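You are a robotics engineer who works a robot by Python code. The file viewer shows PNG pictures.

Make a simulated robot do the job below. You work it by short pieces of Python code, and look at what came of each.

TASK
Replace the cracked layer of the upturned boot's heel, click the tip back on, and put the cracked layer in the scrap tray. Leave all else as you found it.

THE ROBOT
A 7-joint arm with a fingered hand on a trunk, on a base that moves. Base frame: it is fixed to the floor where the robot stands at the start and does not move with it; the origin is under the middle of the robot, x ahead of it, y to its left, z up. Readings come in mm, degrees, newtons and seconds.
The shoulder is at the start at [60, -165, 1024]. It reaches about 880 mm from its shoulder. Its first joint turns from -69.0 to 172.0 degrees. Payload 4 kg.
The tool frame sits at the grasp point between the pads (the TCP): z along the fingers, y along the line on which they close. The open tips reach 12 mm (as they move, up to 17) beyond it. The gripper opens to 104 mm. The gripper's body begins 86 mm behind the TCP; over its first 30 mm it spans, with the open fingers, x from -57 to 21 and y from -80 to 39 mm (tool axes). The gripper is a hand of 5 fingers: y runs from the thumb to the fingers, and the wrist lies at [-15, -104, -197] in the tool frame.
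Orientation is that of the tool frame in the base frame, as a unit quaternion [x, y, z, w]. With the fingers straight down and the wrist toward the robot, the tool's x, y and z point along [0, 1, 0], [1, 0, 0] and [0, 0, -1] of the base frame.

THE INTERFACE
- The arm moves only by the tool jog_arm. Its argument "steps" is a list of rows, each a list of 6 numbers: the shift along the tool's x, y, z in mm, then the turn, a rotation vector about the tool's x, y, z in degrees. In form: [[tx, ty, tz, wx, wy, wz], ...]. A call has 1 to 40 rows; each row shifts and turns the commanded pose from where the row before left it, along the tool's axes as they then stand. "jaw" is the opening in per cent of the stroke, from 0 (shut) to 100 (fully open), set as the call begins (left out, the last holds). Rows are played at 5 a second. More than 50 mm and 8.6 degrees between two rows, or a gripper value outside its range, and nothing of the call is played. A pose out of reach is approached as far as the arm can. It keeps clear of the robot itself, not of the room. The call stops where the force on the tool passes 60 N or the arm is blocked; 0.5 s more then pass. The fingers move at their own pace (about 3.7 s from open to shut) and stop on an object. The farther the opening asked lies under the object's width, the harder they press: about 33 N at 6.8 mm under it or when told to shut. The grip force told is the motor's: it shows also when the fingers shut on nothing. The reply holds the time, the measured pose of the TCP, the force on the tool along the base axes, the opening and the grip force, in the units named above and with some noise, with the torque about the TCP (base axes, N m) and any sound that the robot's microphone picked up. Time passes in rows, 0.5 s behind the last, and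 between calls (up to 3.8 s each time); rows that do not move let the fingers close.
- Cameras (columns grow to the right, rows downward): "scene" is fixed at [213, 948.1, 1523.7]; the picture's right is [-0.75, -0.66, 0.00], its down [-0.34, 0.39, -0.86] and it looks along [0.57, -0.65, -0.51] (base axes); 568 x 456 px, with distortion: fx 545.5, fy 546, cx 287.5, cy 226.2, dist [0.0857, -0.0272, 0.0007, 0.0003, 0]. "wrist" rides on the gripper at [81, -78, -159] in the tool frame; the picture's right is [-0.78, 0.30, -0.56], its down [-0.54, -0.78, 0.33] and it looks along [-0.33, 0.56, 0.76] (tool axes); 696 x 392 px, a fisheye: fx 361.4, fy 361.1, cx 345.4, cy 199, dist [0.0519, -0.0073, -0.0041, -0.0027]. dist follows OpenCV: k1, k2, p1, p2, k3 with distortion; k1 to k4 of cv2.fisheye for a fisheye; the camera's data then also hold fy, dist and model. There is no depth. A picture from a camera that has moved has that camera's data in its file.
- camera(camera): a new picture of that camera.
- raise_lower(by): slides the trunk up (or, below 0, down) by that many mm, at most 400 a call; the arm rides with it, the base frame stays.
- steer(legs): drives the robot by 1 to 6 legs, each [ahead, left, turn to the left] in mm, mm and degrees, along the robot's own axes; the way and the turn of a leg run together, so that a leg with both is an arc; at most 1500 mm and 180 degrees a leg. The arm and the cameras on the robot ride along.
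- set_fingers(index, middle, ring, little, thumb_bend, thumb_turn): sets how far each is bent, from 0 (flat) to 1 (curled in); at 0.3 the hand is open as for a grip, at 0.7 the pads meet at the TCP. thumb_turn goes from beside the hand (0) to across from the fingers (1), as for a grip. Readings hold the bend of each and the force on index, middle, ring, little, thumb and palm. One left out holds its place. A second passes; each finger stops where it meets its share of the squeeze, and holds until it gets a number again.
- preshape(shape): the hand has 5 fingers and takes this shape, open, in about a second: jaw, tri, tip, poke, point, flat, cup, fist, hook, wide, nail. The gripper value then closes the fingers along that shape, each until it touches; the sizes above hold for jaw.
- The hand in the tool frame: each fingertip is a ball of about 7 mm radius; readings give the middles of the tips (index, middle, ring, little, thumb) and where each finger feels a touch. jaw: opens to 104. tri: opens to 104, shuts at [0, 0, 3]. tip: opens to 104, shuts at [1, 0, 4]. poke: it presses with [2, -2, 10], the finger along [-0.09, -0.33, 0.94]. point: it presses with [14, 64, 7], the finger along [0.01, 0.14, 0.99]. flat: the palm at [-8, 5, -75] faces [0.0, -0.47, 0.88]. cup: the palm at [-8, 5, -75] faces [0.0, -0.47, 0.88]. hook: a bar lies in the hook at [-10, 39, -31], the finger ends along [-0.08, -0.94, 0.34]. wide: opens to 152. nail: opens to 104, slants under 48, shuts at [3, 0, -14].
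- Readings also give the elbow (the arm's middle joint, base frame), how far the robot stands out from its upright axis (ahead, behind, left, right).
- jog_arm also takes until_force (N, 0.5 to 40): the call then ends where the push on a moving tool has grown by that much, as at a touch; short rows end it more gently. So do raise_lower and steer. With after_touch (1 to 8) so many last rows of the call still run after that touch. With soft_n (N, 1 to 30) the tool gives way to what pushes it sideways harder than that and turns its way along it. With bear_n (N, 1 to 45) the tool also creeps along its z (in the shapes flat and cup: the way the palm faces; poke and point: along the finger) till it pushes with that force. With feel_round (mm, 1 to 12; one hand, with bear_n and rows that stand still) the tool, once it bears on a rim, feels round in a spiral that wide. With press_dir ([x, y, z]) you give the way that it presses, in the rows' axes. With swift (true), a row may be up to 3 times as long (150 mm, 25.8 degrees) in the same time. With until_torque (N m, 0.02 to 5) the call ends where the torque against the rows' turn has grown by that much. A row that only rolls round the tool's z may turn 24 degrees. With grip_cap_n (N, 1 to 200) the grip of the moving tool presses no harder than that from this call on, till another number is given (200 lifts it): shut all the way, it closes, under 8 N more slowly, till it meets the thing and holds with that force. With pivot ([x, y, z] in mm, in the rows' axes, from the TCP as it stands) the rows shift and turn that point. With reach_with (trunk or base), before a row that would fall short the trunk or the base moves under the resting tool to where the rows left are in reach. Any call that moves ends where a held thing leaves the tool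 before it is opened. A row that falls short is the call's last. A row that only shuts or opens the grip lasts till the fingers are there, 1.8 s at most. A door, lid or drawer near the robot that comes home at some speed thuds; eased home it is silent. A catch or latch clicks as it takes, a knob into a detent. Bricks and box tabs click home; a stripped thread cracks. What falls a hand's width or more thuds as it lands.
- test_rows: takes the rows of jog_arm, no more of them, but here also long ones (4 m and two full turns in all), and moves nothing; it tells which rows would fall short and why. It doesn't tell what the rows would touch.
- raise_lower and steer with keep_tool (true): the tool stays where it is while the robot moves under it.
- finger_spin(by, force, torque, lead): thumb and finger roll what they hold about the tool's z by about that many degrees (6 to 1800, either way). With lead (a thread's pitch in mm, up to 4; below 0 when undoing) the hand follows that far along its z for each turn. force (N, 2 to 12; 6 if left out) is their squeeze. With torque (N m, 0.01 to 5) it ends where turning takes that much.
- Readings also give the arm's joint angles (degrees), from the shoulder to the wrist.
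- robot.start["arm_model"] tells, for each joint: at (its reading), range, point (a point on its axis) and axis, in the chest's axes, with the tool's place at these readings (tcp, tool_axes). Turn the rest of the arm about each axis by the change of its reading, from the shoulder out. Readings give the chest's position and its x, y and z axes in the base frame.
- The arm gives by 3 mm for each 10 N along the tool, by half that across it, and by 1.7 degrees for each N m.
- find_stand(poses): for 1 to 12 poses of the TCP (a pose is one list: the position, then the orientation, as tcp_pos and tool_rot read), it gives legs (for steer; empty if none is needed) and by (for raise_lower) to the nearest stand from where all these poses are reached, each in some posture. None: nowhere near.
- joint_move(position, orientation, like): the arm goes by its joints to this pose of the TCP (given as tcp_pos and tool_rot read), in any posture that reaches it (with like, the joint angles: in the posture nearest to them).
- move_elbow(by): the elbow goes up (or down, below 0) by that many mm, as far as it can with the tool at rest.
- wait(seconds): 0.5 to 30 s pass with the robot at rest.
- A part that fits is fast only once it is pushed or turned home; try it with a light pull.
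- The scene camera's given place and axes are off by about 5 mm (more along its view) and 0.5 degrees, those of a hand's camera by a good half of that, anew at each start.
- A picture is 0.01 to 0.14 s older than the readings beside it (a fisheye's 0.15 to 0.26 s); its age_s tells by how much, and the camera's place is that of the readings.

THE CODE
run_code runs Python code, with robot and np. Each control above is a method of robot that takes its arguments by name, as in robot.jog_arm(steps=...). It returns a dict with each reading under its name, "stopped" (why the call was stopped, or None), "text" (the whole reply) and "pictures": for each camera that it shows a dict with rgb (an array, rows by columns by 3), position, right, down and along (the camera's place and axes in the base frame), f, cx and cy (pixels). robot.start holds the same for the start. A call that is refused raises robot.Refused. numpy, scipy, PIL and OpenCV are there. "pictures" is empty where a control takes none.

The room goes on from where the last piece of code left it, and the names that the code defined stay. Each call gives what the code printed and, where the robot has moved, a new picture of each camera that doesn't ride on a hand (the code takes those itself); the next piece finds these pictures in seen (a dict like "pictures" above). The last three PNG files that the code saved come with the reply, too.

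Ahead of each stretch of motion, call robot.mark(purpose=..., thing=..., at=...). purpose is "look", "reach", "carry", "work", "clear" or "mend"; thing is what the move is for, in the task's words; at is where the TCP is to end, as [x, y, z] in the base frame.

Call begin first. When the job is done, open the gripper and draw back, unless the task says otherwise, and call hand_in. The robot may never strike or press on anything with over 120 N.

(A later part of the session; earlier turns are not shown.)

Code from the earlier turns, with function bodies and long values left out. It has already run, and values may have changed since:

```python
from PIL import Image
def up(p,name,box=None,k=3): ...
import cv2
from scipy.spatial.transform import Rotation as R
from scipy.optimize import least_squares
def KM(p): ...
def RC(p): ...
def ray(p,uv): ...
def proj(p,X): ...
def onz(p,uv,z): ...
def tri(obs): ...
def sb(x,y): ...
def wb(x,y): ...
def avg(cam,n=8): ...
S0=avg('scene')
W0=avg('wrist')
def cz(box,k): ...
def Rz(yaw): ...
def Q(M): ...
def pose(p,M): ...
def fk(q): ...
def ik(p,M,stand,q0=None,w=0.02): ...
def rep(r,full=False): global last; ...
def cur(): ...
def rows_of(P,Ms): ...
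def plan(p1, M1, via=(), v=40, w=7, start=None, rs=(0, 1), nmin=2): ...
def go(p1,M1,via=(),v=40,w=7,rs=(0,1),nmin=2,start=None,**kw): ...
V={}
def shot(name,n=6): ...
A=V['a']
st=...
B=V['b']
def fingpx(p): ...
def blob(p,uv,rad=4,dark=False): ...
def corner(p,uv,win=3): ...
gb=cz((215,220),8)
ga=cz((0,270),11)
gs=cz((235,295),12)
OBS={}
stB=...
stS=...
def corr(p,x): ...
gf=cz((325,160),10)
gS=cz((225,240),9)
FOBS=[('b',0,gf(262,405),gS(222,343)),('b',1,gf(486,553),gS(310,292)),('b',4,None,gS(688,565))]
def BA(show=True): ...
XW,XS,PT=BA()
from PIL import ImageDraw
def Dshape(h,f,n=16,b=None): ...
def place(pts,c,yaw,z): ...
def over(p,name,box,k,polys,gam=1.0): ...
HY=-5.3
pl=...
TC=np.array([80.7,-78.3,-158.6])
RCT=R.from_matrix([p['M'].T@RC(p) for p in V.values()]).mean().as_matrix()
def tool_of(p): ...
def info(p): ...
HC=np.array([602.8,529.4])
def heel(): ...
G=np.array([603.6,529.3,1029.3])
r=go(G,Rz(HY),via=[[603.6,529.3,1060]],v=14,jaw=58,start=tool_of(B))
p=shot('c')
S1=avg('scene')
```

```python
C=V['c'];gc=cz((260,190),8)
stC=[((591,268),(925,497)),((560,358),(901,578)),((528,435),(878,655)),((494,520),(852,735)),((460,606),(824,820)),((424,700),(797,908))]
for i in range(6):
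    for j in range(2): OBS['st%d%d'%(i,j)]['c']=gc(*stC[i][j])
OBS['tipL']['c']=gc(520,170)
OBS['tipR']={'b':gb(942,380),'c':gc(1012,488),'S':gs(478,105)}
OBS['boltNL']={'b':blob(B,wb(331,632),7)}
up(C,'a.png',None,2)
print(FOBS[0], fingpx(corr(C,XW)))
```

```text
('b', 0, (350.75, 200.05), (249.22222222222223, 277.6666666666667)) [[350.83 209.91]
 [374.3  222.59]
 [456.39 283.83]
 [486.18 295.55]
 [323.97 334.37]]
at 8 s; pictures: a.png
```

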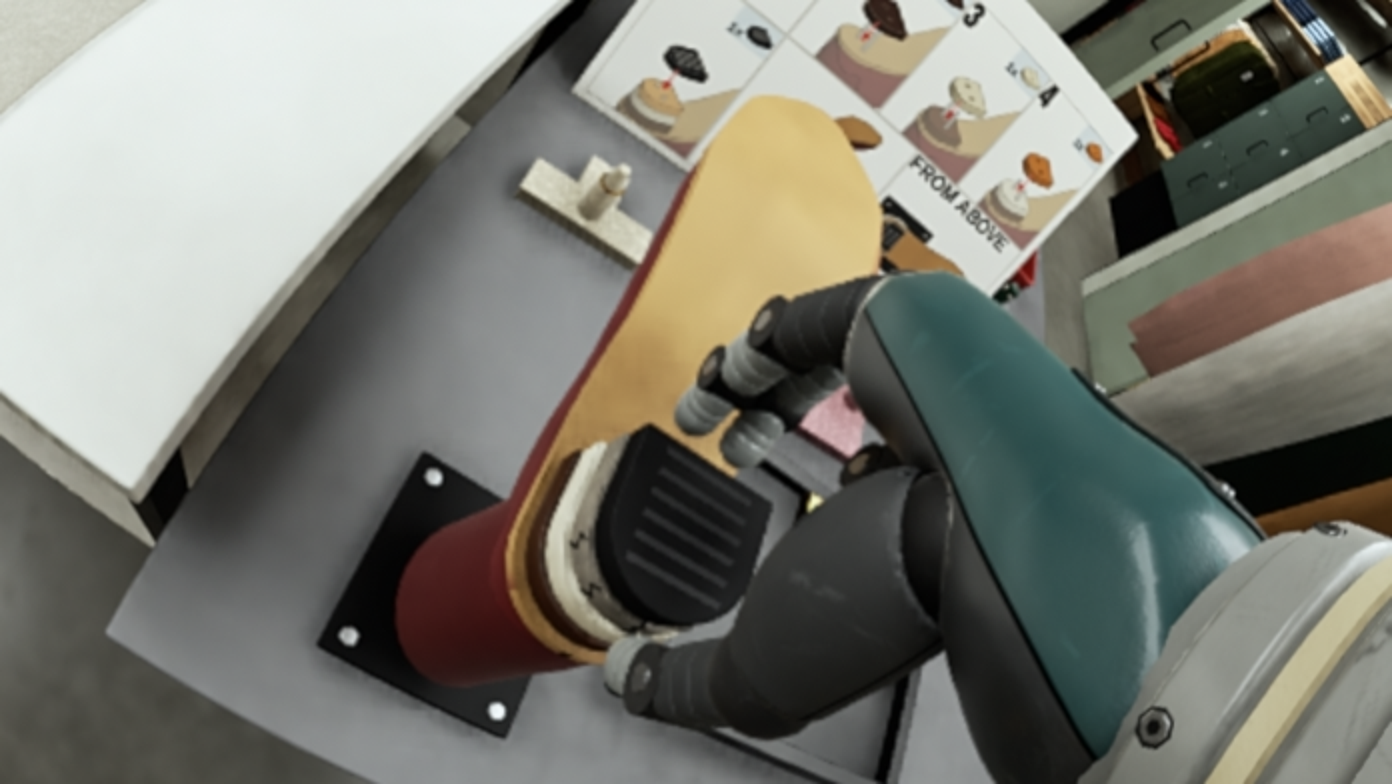

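```python
OBS['boltNL']['c']=blob(C,wb(348,635),7);OBS['boltNR']['c']=blob(C,wb(497,711),7);OBS['boltFL']['c']=blob(C,wb(433,477),7)
OBS['cardTR']['c']=wb(1139,138);OBS['cardBL']['c']=wb(571,91);OBS['wpeg']['c']=wb(624,171)
FOBS+=[('c',0,gc(700,140),None),('c',1,gc(880,270),None)]
def mk(p,t,M,xw):
    q=dict(p);q['position']=t+M@TC;q['right'],q['down'],q['along']=(M@RCT).T;q=corr(q,xw);q['t']=t;q['Mt']=M;return q
def prior(p):
    t,M=tool_of(p);return 0.75*p['tcp']+0.25*t,R.from_matrix([M,p['M']]).mean().as_matrix()
def BA(keys):
    names=[n for n in OBS if len(OBS[n])>1];nk=len(keys);o0=12+6*nk
    pr=[prior(V[k]) for k in keys]
    def cams(x):
        c={'S':corr(S0,x[6:12])}
        for i,k in enumerate(keys):
            d=x[12+6*i:18+6*i];c[k]=mk(V[k],pr[i][0]+d[:3],R.from_rotvec(d[3:],degrees=True).as_matrix()@pr[i][1],x[:6])
        return c
    c0=cams(np.zeros(o0));X0=[tri([(c0[k],uv) for k,uv in OBS[n].items()])[0] for n in names]
    idx={k:[i for i,n in enumerate(names) if k in OBS[n]] for k in c0};uvs={k:np.array([OBS[names[i]][k] for i in idx[k]]) for k in c0}
    def res(x):
        c=cams(x);X=x[o0:].reshape(-1,3);o=[]
        for k,i,uw,us in FOBS:
            F=c[k]['t']+c[k]['Mt']@np.array(V[k]['r']['fingertips'][i])
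            if uw is not None:o+=list((proj(c[k],F)-uw)/1.5)
            if us is not None:o+=list((proj(c['S'],F)-us)/1.0)
        for k in c: o+=list((proj(c[k],X[idx[k]])-uvs[k]).ravel()/0.4)
        return np.r_[o,x[:3]/3,x[3:6]/0.3,x[6:9]/5,x[9:12]/0.5,(x[12:o0].reshape(-1,6)/[.7,.7,.7,.15,.15,.15]).ravel()]
    s=least_squares(res,np.r_[np.zeros(o0),np.ravel(X0)],loss='soft_l1')
    P={n:s.x[o0+3*i:o0+3+3*i] for i,n in enumerate(names)}
    print(s.x[:o0].reshape(-1,6),np.sqrt(np.mean(s.fun**2)),np.sqrt(np.diag(np.linalg.inv(s.jac.T@s.jac)))[:12]);print(s.fun[:14])
    return s.x[:6],s.x[6:12],P,cams(s.x)
XW,XS,PT,CM=BA(['start','a','b','c'])
for n in PT: print(n,PT[n])
print(CM['c']['t'])
```

```text
[[-1.34 -1.15  1.16  0.11 -0.12 -0.05]
 [-0.88  0.8  -0.61 -0.26  0.2   0.2 ]
 [-0.14 -0.26 -0.14 -0.11  0.06 -0.  ]
 [ 0.13  2.11  0.    0.03  0.06  0.01]
 [ 0.2  -0.17 -0.52 -0.   -0.09 -0.15]
 [-0.18 -0.3   0.93  0.07 -0.06  0.21]] 0.7718244994430593 [0.79 0.89 2.4  0.21 0.17 0.16 2.66 2.81 3.08 0.19 0.19 0.2 ]
[-0.22  0.01  0.52 -0.14 -1.02  0.6  -0.06  0.62 -0.65 -0.65 -0.04  0.44  0.87 -1.74]
st00 [ 623.29  542.7  1030.38]
st01 [ 620.26  512.15 1030.09]
st10 [ 616.7   543.18 1030.05]
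st11 [ 613.88  512.66 1029.99]
st20 [ 610.34  544.02 1030.29]
st21 [ 607.42  513.3  1030.1 ]
st30 [ 603.81  544.5  1030.17]
st31 [ 600.98  513.89 1030.08]
st40 [ 597.37  545.09 1030.14]
st41 [ 594.53  514.64 1030.05]
st50 [ 590.8   545.58 1030.04]
st51 [ 588.05  515.07 1029.88]
tipL [ 628.9   549.41 1028.85]
boltNR [560.   489.71 810.15]
boltFL [664.36 566.08 809.23]
cardTR [1133.57  177.09 1065.16]
cardBR [986.73 181.16 801.73]
cardBL [1000.96  602.51  801.67]
hole1 [775.59  45.79 811.1 ]
hole2 [757.09  34.08 810.88]
frameFR [760.36 173.87 823.66]
frameFL [787.06 399.49 820.36]
goldNL [733.93 325.2  821.94]
goldFL [766.9  321.07 823.98]
wpeg [890.28 546.92 859.3 ]
tipR [ 623.83  505.49 1031.21]
boltNL [567.26 576.39 819.23]
[ 603.02  529.39 1030.02]
at 8 s; pictures: none, as the robot has not moved
```

```python
robot.mark(purpose='reach',thing='heel tip',at=[603.3,529.2,1028.5])
r=rep(robot.jog_arm(steps=[[0,0,1,0,0,0]]+[[0]*6]*5,jaw=0),True)
p=shot('d');info(p);up(p,'a.png',(260,190,410,350),7)
S1=avg('scene');up(S1,'b.png',(225,280,325,375),11)
```

```text
t 10.7 tcp [603.7, 528.9, 1028.2] yaw -5.11 z [ 0.07 -0.25] F [0.9, 0.4, 1.0] T [-0.02, -0.03, 0.04] w 34.5 g 33.0 stop None
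time_s: 10.7
tcp_pos: [603.7, 528.9, 1028.2]
tool_rot: [0.738, 0.675, -0.001, 0.002]
wrist_force: [0.9, 0.4, 1.0]
mean force: [0.06, -0.4, 0.27]
ft_torque: [-0.02, -0.03, 0.04]
width: 34.5
gripper_force: 33.0
shape: tri
bend: [0.55, 0.55, 1.0, 1.0, 0.55, 1.0]
finger forces: [16.2, 16.1, 0.0, 0.0, 32.3, 0.0]
fingertips: [[9.8, 26.9, 3.6], [-9.6, 26.9, 4.0], [-24.6, -5.9, -63.5], [-35.8, -7.1, -69.7], [-0.5, -27.8, 3.5]]
touch: [[9.3, 23.4, 3.5], [-9.6, 23.3, 3.8], -, -, [-0.1, -24.4, 2.5]]
joint angles: [116.0, 5.7, -85.4, 87.1, -101.8, 96.2, -95.4]
elbow: [447.5, 214.3, 1174.2]
joints allow a turn about the tool's z of: [70.0, -70.0]
trunk travel left (down, up): [-519.0, 391.0]
robot x, y, heading: [76.8, 394.2, 0.2]
stands out: [586.0, 240.0, 240.0, 240.0]
chest position: [83.0, 391.0, 1022.9]
chest axes: [[1.0, 0.0013, -0.0027], [-0.0013, 1.0, 0.0008], [0.0027, -0.0008, 1.0]]
cam->tcp [ 603.87  529.22 1029.4 ] yaw -5.10 z [ 0.09 -0.45] | mount [  81.57  -78.28 -159.47]
at 11 s; pictures: scene, a.png, b.png
```

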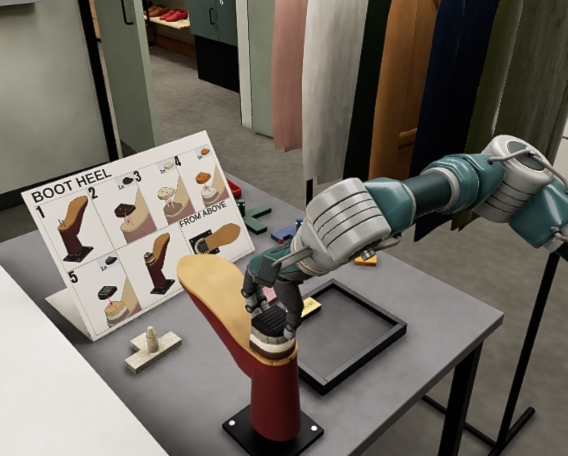

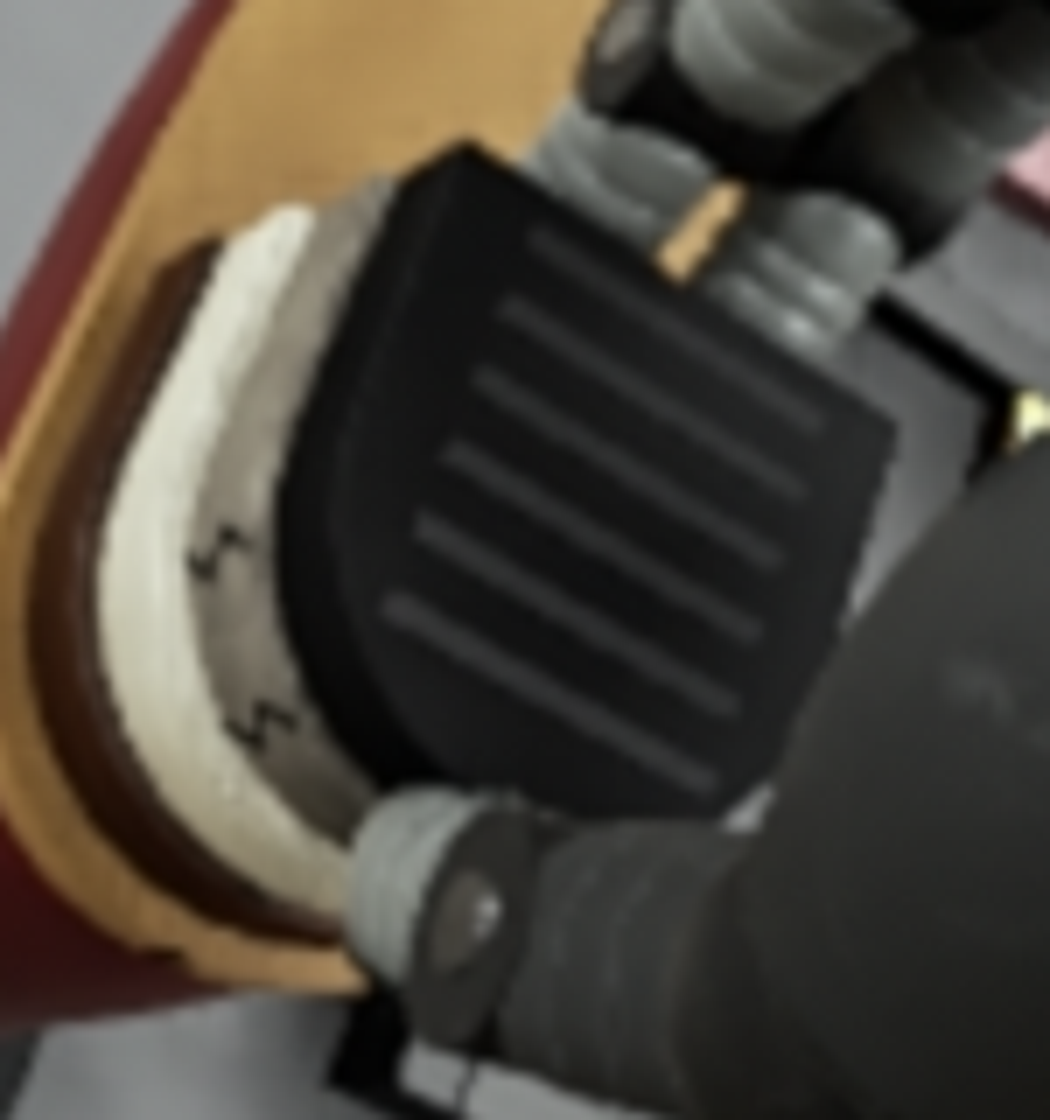

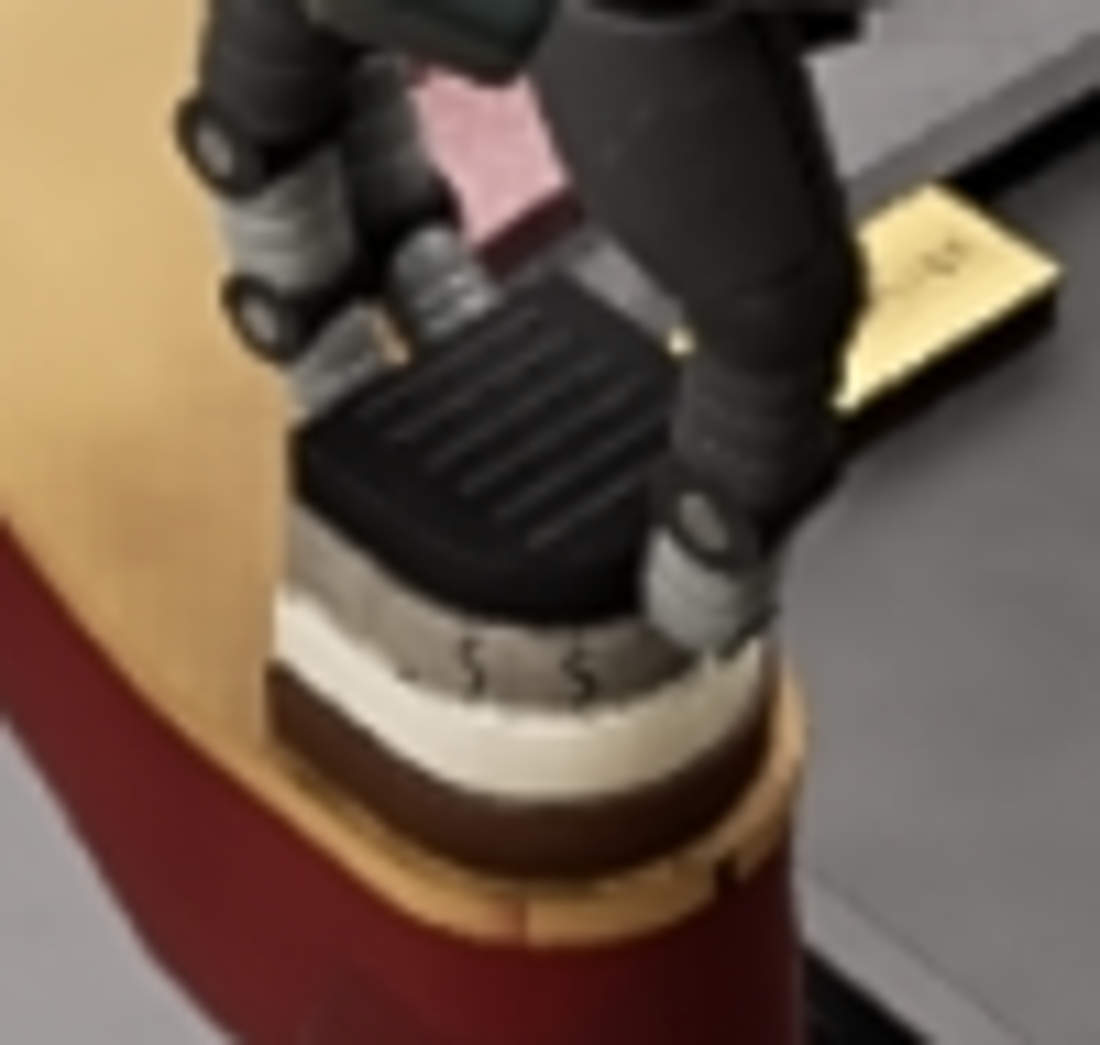

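```python
robot.mark(purpose='work',thing='heel tip',at=[603.5,529,1052])
r=rep(robot.jog_arm(steps=[[0,0,-2,0,0,0]]*6+[[0,0,-4,0,0,0]]*3,until_force=30),True)
p=shot('e');info(p);up(p,'a.png',(250,190,410,350),7)
S1=avg('scene');up(S1,'b.png',(225,270,325,375),10)
```

```text
t 13.0 tcp [603.9, 530.8, 1050.9] yaw -5.27 z [-0.02 -0.49] F [0.2, -0.1, -0.3] T [-0.01, 0.0, 0.01] w 33.8 g 33.4 stop None
time_s: 13.0
tcp_pos: [603.9, 530.8, 1050.9]
tool_rot: [0.739, 0.674, -0.003, 0.003]
wrist_force: [0.2, -0.1, -0.3]
ft_torque: [-0.01, 0.0, 0.01]
width: 33.8
gripper_force: 33.4
shape: tri
bend: [0.54, 0.55, 1.0, 1.0, 0.55, 1.0]
finger forces: [17.6, 15.2, 0.1, 0.0, 32.6, 0.0]
fingertips: [[9.8, 26.9, 3.6], [-9.6, 26.9, 4.0], [-25.5, -3.6, -65.8], [-36.7, -5.0, -71.4], [0.8, -27.8, 2.5]]
touch: [[9.0, 23.0, 3.3], [-8.7, 22.7, 4.1], -, -, [0.3, -23.7, 2.1]]
joint angles: [117.8, 5.0, -84.2, 84.4, -100.4, 97.4, -97.5]
elbow: [440.7, 220.3, 1181.3]
joints allow a turn about the tool's z of: [70.0, -60.0]
trunk travel left (down, up): [-519.0, 391.0]
robot x, y, heading: [76.8, 394.1, 0.2]
stands out: [586.0, 240.0, 240.0, 240.0]
chest position: [83.1, 391.1, 1022.8]
chest axes: [[1.0, 0.0012, -0.0028], [-0.0012, 1.0, 0.0007], [0.0028, -0.0007, 1.0]]
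heard: pop
cam->tcp [ 604.45  530.47 1052.84] yaw -5.29 z [ 0.12 -0.45] | mount [  80.32  -78.07 -160.42]
at 13 s; pictures: scene, a.png, b.png
```

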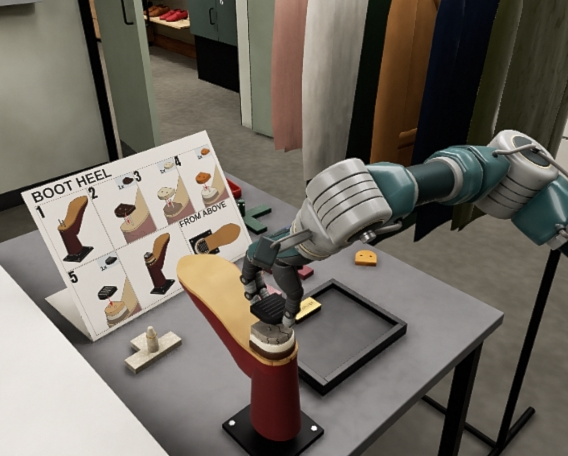

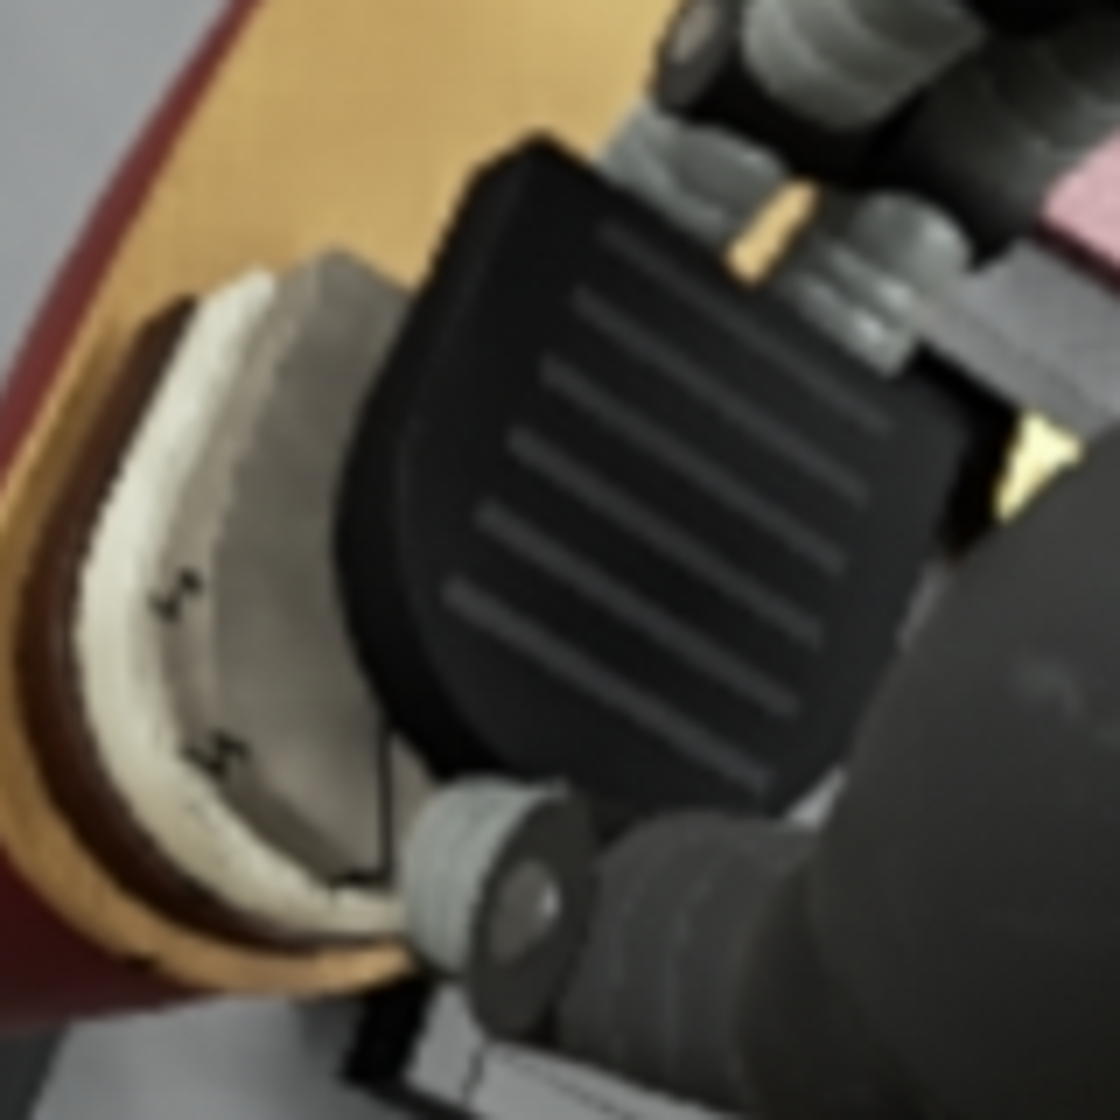

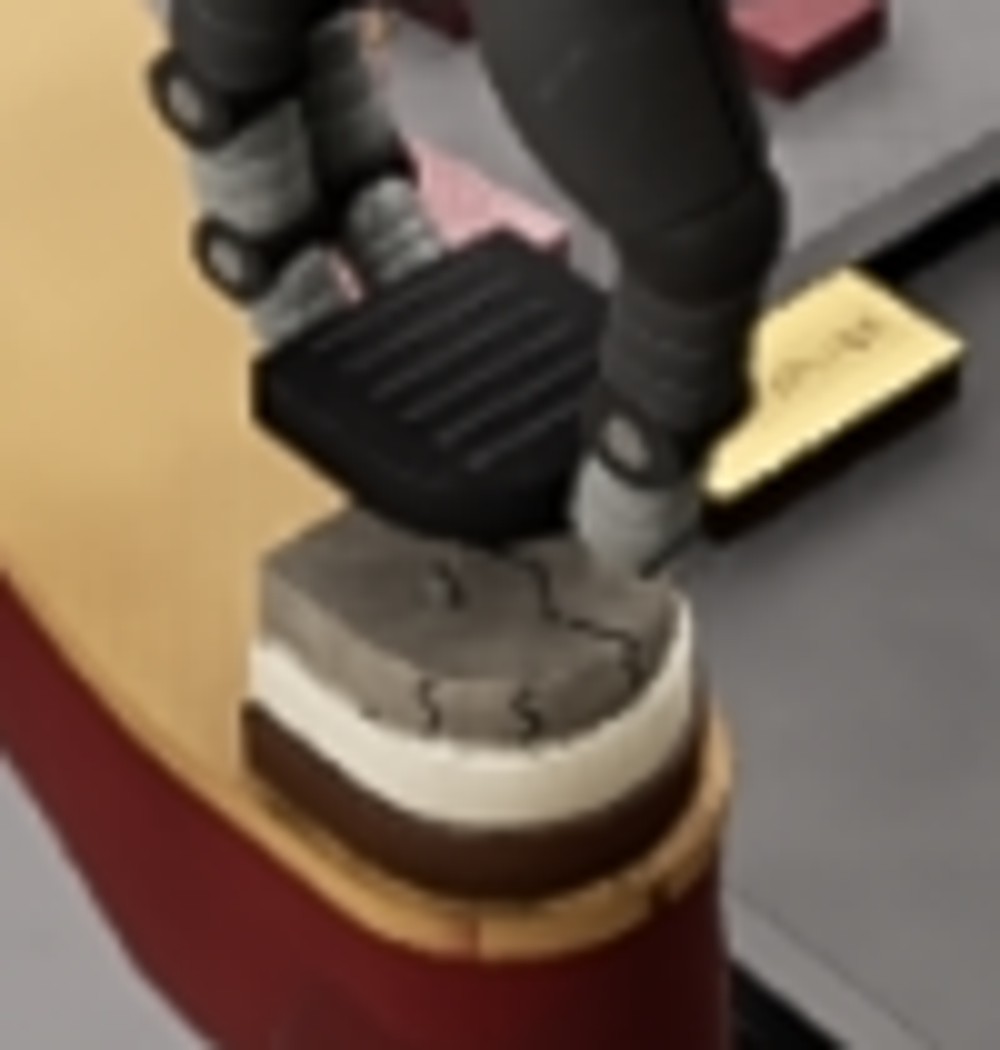

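```python
SC=CM['S']
for uv in [(503,313),(362,455)]: print('edge',onz(SC,uv,801))
for uv in [sb(1187,536),sb(857,783)]: print('frame',onz(SC,uv,822))
PARK=np.array([535,340])
rw=plan([*PARK,835],Rz(HY),via=[[570,420,1085],[535,340,1030]])
print(len(rw),robot.test_rows(steps=rw)['text'])
print(robot.test_rows(steps=plan([*PARK,805],Rz(HY),via=[[570,420,1085],[535,340,1030]]))['text'])
```

```text
edge [452.42  17.62 801.  ]
edge [480.  473.8 801. ]
frame [568.89 195.79 822.  ]
frame [593.51 420.85 822.  ]
13 every row is in reach
fingertips at the last pose, as now bent (base frame): [[563.0, 346.0, 832.0], [561.0, 328.0, 832.0], [529.0, 315.0, 902.0], [527.0, 303.0, 907.0], [507.0, 343.0, 833.0]]
every row is in reach
fingertips at the last pose, as now bent (base frame): [[563.0, 347.0, 802.0], [561.0, 329.0, 802.0], [529.0, 315.0, 872.0], [527.0, 303.0, 877.0], [507.0, 344.0, 803.0]]
at 13 s; pictures: scene
```

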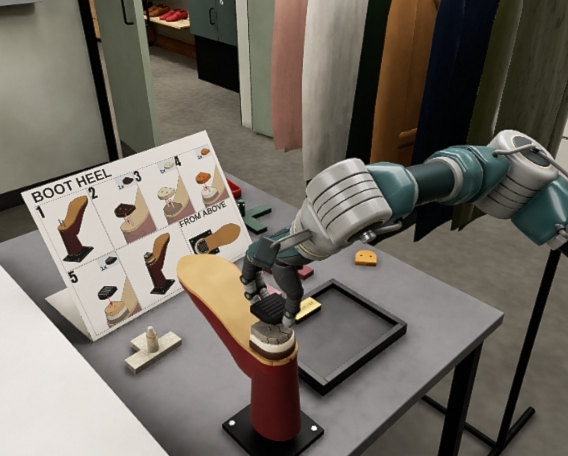

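```python
PARK=np.array([521,335])
robot.mark(purpose='carry',thing='heel tip',at=[521,335,812])
r=go([*PARK,830],Rz(HY),via=[[565,420,1085],[521,335,1030]])
print(r['joint angles'],r['elbow'],r['chest position'])
if not r['stopped']:
    r=rep(robot.jog_arm(steps=[[0,0,4,0,0,0]]*2+[[0,0,2,0,0,0]]*10,until_force=2.5),True)
p=shot('f');info(p);up(p,'a.png',None,2)
S1=avg('scene');u=proj(SC,r['tcp_pos']).astype(int);up(S1,'b.png',(u[0]-50,u[1]-70,u[0]+50,u[1]+30),10);up(S1,'c.png',(235,295,315,375),12)
```

```text
t 16.3 tcp [521.5, 335.2, 830.9] yaw -5.27 z [ 0.16 -0.01] F [-0.3, 0.1, -0.5] T [-0.02, 0.02, 0.01] w 33.5 g 33.1 stop None
    touch [[9.1, 23.1, 3.8], [-8.8, 23.2, 3.7], None, None, [1.1, -23.5, 3.1]]
    joints allow a turn about the tool's z of [290.0, -60.0]
[97.8, 42.4, -97.1, 134.7, -124.0, 90.1, -81.2] [401.4, 15.0, 1057.1] [82.3, 389.7, 1022.5]
t 18.7 tcp [521.3, 335.6, 810.6] yaw -5.27 z [ 0.16 -0.01] F [-0.8, 0.0, 1.0] T [0.01, -0.01, 0.0] w 33.6 g 33.0 stop stopped in row 10: the force on the tool changed by as much as was asked; the commanded pose now lies on the row's line, as far along as the tool got
time_s: 18.7
tcp_pos: [521.3, 335.6, 810.6]
tool_rot: [0.739, 0.674, 0.001, 0.001]
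wrist_force: [-0.8, 0.0, 1.0]
ft_torque: [0.01, -0.01, 0.0]
width: 33.6
gripper_force: 33.0
shape: tri
bend: [0.55, 0.55, 1.0, 1.0, 0.55, 1.0]
finger forces: [18.1, 16.3, 0.1, 0.1, 32.9, 0.0]
fingertips: [[9.8, 26.9, 3.6], [-9.6, 26.9, 4.0], [-25.5, -3.6, -65.8], [-36.7, -5.0, -71.4], [0.3, -28.4, 3.2]]
touch: [[10.1, 22.8, 5.5], [-9.2, 22.8, 3.6], -, -, [-0.3, -24.2, 2.7]]
joint angles: [95.6, 42.3, -98.8, 134.6, -127.5, 89.2, -80.4]
elbow: [401.4, 12.1, 1046.3]
joints allow a turn about the tool's z of: [280.0, -60.0]
trunk travel left (down, up): [-518.0, 392.0]
robot x, y, heading: [76.8, 394.2, 0.2]
stands out: [503.0, 240.0, 240.0, 449.0]
chest position: [82.1, 389.7, 1022.5]
chest axes: [[1.0, 0.0013, -0.0021], [-0.0013, 1.0, 0.0022], [0.0021, -0.0022, 1.0]]
stopped in row 10: the force on the tool changed by as much as was asked; the commanded pose now lies on the row's line, as far along as the tool got
cam->tcp [519.92 334.53 811.42] yaw -5.26 z [ 0.16 -0.01] | mount [  79.51  -79.59 -159.42]
at 19 s; pictures: scene, a.png, b.png, c.png
```

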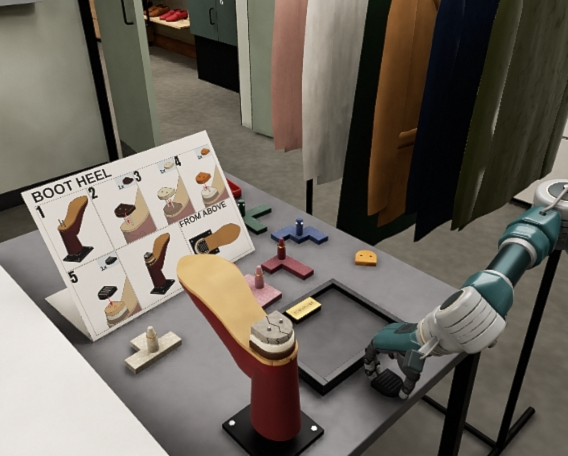

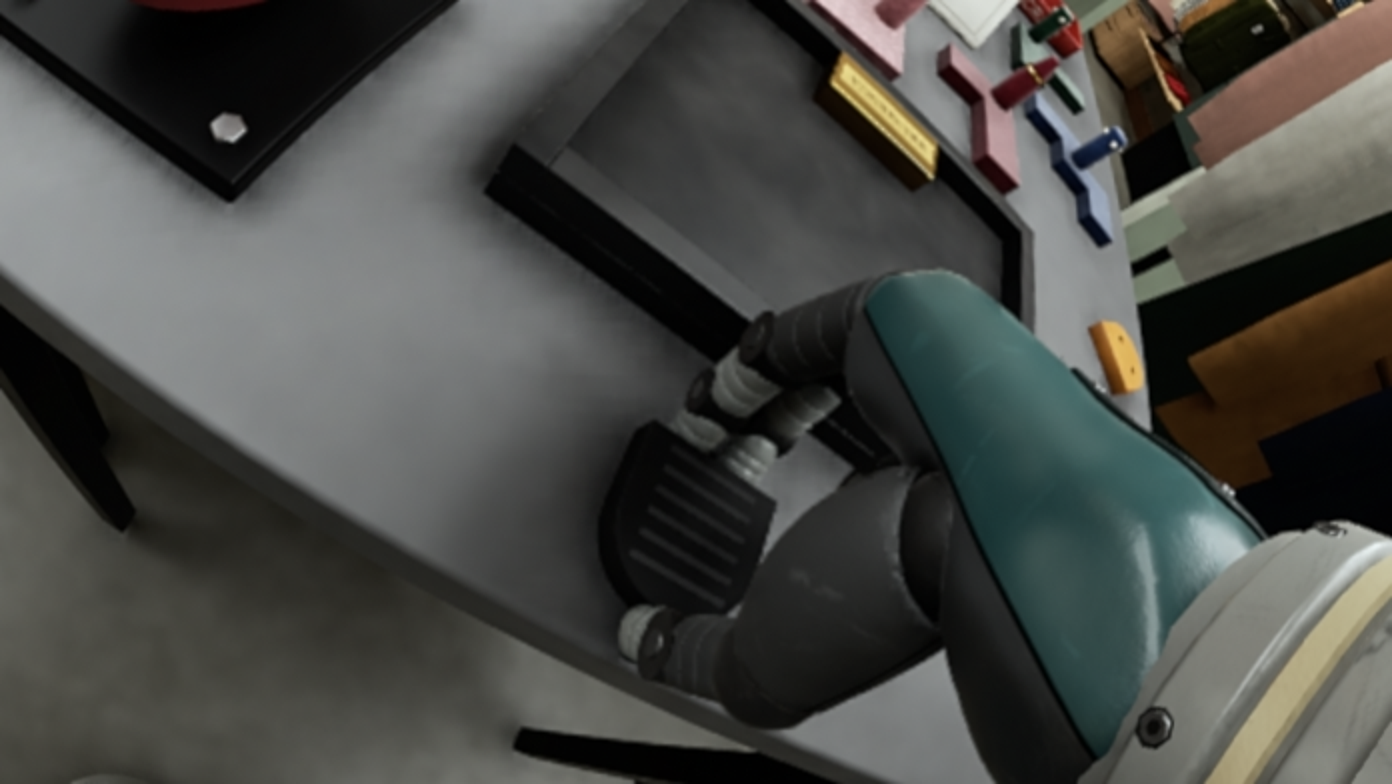

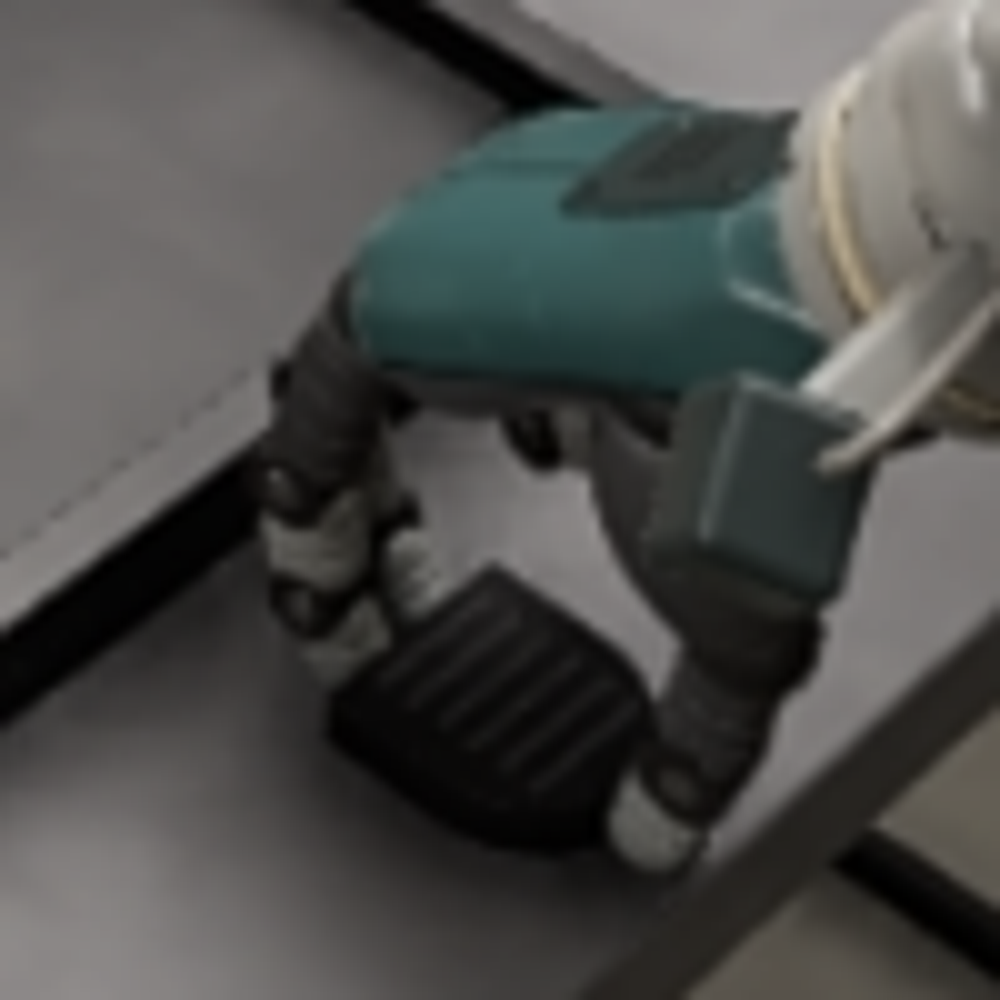

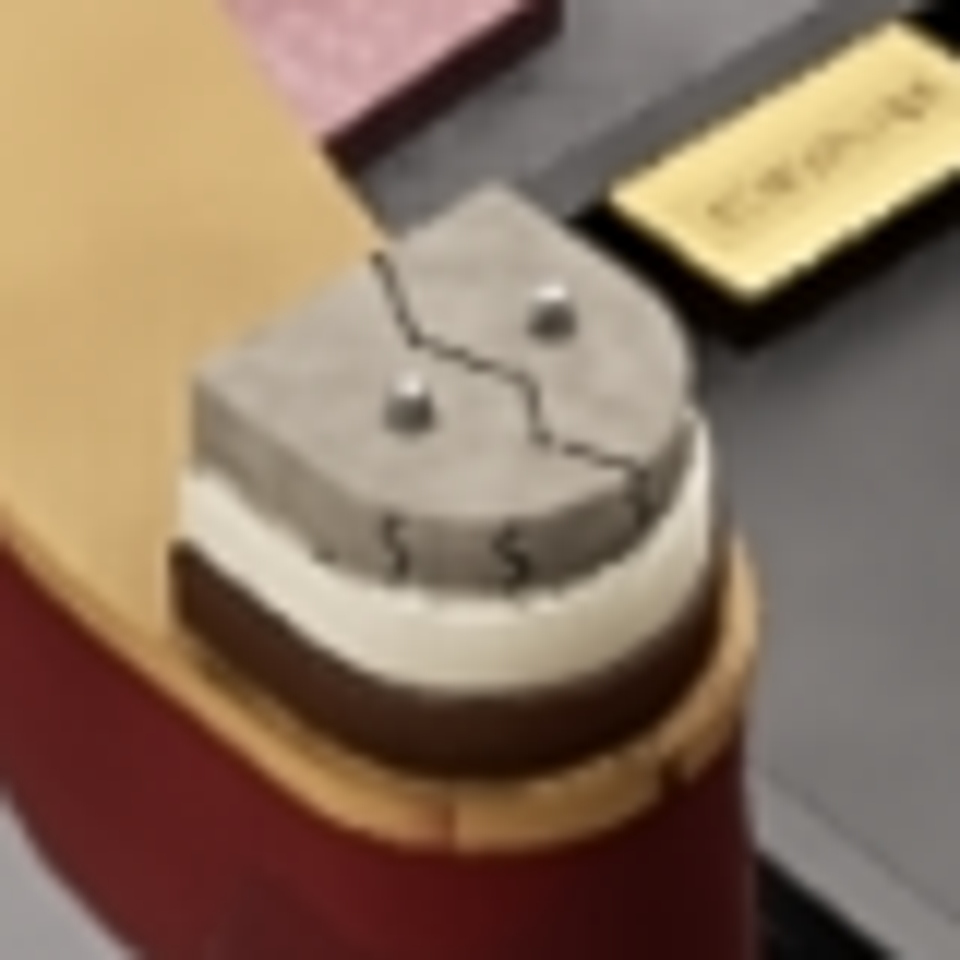

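```python
S2=S1
robot.mark(purpose='clear',thing='heel tip',at=[521,335,850])
r=rep(robot.jog_arm(steps=[[0]*6]*4+[[0,0,-4,0,0,0],[0,0,-12,0,0,0],[0,0,-16,0,0,0],[0,0,-8,0,0,0]],jaw=57))
p=shot('g');info(p);up(p,'a.png',None,2)
robot.mark(purpose='reach',thing='cracked layer',at=[603,529,1055])
r=go([603,529.2,1055],Rz(HY),via=[[521,335,1060],[580,460,1110]],jaw=60)
print(r['joint angles'],r['fingertips'])
p=shot('h');info(p);up(p,'b.png',(240,200,390,350),7)
S1=avg('scene');up(S1,'c.png',(340,340,440,420),10)
```

```text
t 22.4 tcp [522.4, 335.6, 853.3] yaw -5.27 z [ 0.16 -0.01] F [0.4, -0.4, -0.3] T [0.02, -0.01, -0.01] w 61.6 g 0.1 stop None
    joints allow a turn about the tool's z of [290.0, -60.0]
cam->tcp [520.86 335.15 852.65] yaw -5.28 z [ 0.15 -0.1 ] | mount [  80.4   -79.77 -157.82]
t 25.6 tcp [602.1, 527.6, 1053.6] yaw -5.35 z [0.09 0.24] F [-0.4, -0.5, 0.4] T [-0.03, 0.0, 0.03] w 63.8 g 0.0 stop None
    joints allow a turn about the tool's z of [70.0, -60.0]
[117.9, 5.6, -83.8, 84.9, -100.2, 97.5, -97.3] [[8.9, 38.7, 4.1], [-9.1, 38.4, 3.7], [-25.0, -7.1, -54.8], [-35.7, -8.2, -62.3], [-0.1, -38.3, 3.0]]
cam->tcp [ 601.62  527.86 1054.3 ] yaw -5.30 z [0.01 0.2 ] | mount [  80.98  -78.64 -159.35]
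at 26 s; pictures: scene, a.png, b.png, c.png
```

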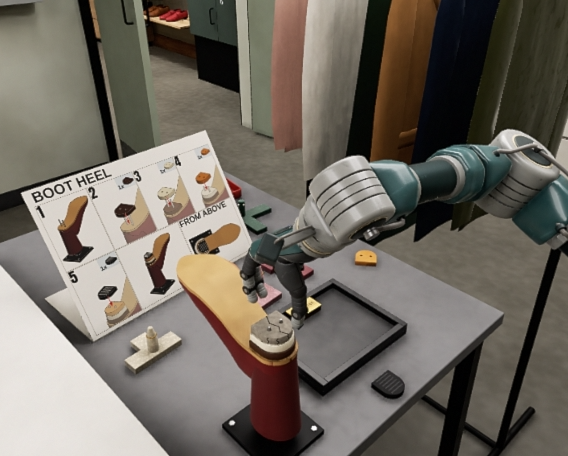

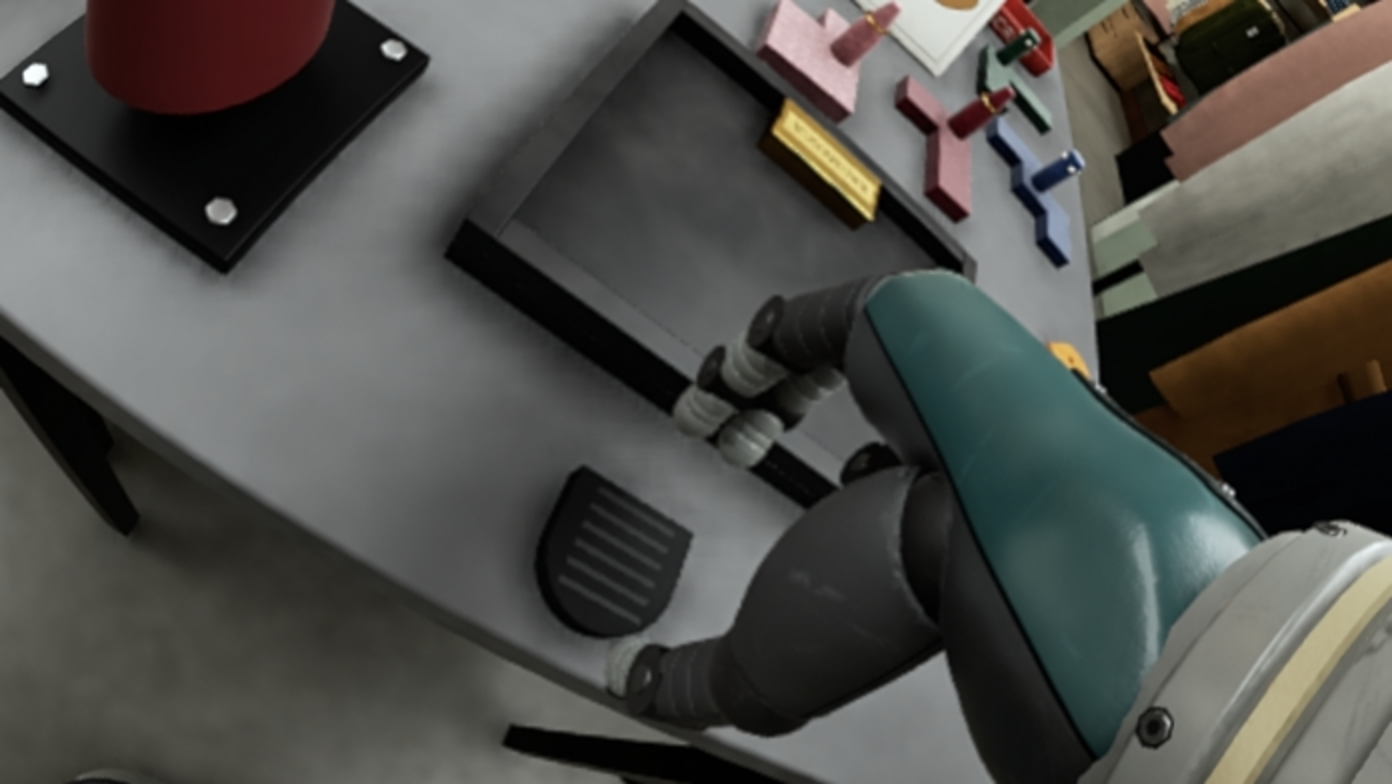

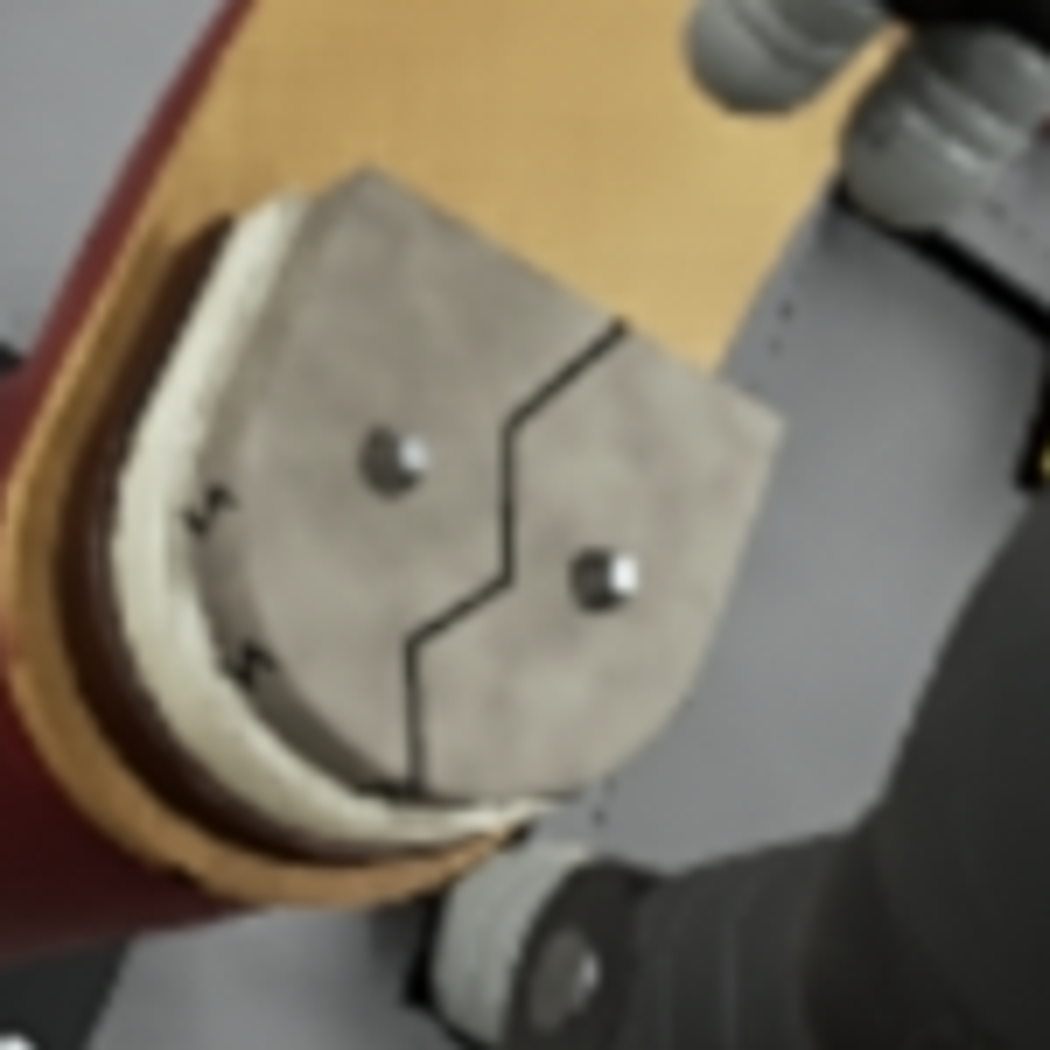

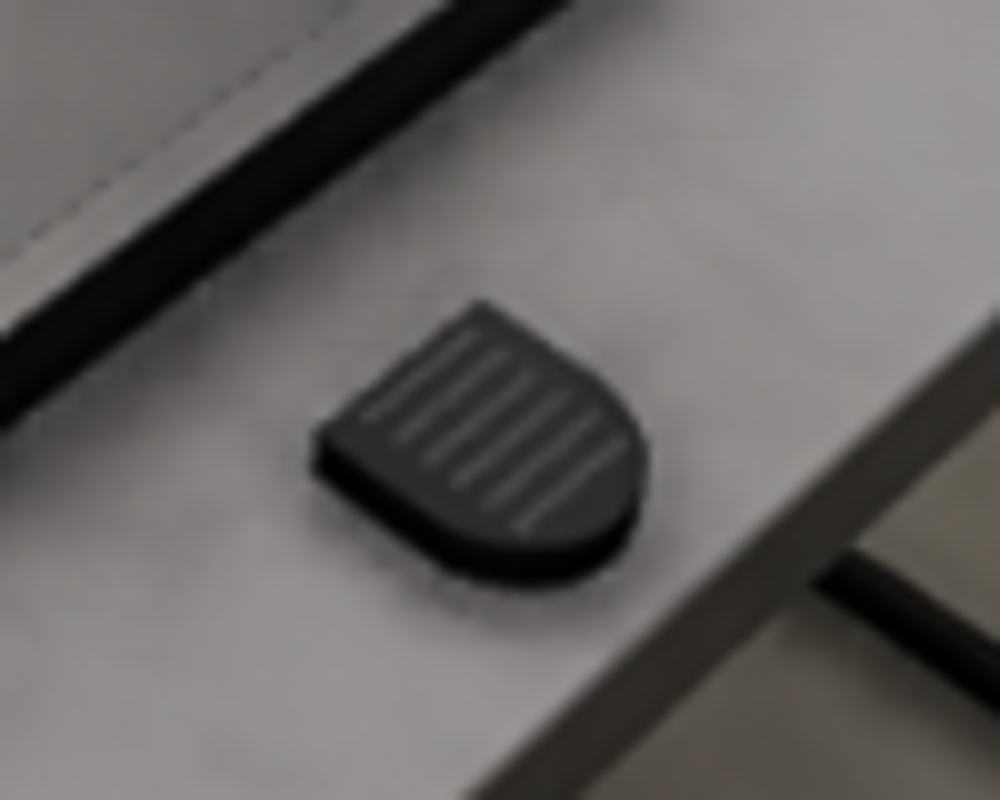

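```python
robot.mark(purpose='reach',thing='cracked layer',at=[603.2,529.2,1018])
r=go([603.2,529.2,1017.8],Rz(HY),v=14,start=prior(V['h']))
p=shot('i');info(p);up(p,'a.png',(260,190,410,350),7)
if not r['stopped'] and max(r['finger forces'])<1 and abs(r['tcp_pos'][2]-1018)<2.5:
    r=rep(robot.jog_arm(steps=[[0]*6]*5,jaw=0),True)
    p=shot('j');info(p);up(p,'b.png',(260,190,410,350),7)
S1=avg('scene');up(S1,'c.png',(225,280,325,375),11)
```

```text
t 26.7 tcp [603.2, 528.6, 1018.6] yaw -5.35 z [0.17 0.15] F [0.3, -0.1, 0.1] T [-0.05, 0.02, 0.01] w 63.8 g 0.1 stop None
    joints allow a turn about the tool's z of [80.0, -70.0]
cam->tcp [ 603.8   529.95 1018.92] yaw -5.29 z [0.2  0.15] | mount [  82.01  -78.02 -158.87]
t 29.0 tcp [603.5, 528.6, 1018.3] yaw -5.35 z [0.09 0.24] F [0.2, 0.1, -0.4] T [-0.01, 0.01, -0.01] w 34.9 g 32.7 stop None
time_s: 29.0
tcp_pos: [603.5, 528.6, 1018.3]
tool_rot: [0.739, 0.673, 0.002, -0.001]
wrist_force: [0.2, 0.1, -0.4]
mean force: [0.19, 0.15, -0.09]
ft_torque: [-0.01, 0.01, -0.01]
width: 34.9
gripper_force: 32.7
shape: tri
bend: [0.55, 0.55, 1.0, 1.0, 0.55, 1.0]
finger forces: [16.2, 16.5, 0.0, 0.0, 32.6, 0.1]
fingertips: [[8.1, 26.8, 3.6], [-7.7, 26.4, 3.6], [-24.8, -6.3, -64.8], [-36.3, -6.1, -69.9], [-0.5, -29.3, 2.3]]
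touch: [[8.0, 23.3, 3.5], [-7.0, 21.8, 4.4], -, -, [0.4, -25.3, 3.1]]
joint angles: [115.1, 6.2, -85.8, 88.5, -102.4, 95.5, -94.1]
elbow: [449.3, 213.0, 1170.6]
joints allow a turn about the tool's z of: [80.0, -70.0]
trunk travel left (down, up): [-518.0, 392.0]
robot x, y, heading: [76.8, 394.1, 0.2]
stands out: [585.0, 240.0, 240.0, 240.0]
chest position: [83.2, 390.0, 1024.1]
chest axes: [[1.0, 0.0013, -0.0028], [-0.0013, 1.0, 0.0007], [0.0028, -0.0007, 1.0]]
cam->tcp [ 604.1   529.99 1018.66] yaw -5.29 z [0.17 0.17] | mount [  82.23  -78.16 -158.74]
at 29 s; pictures: scene, a.png, b.png, c.png
```

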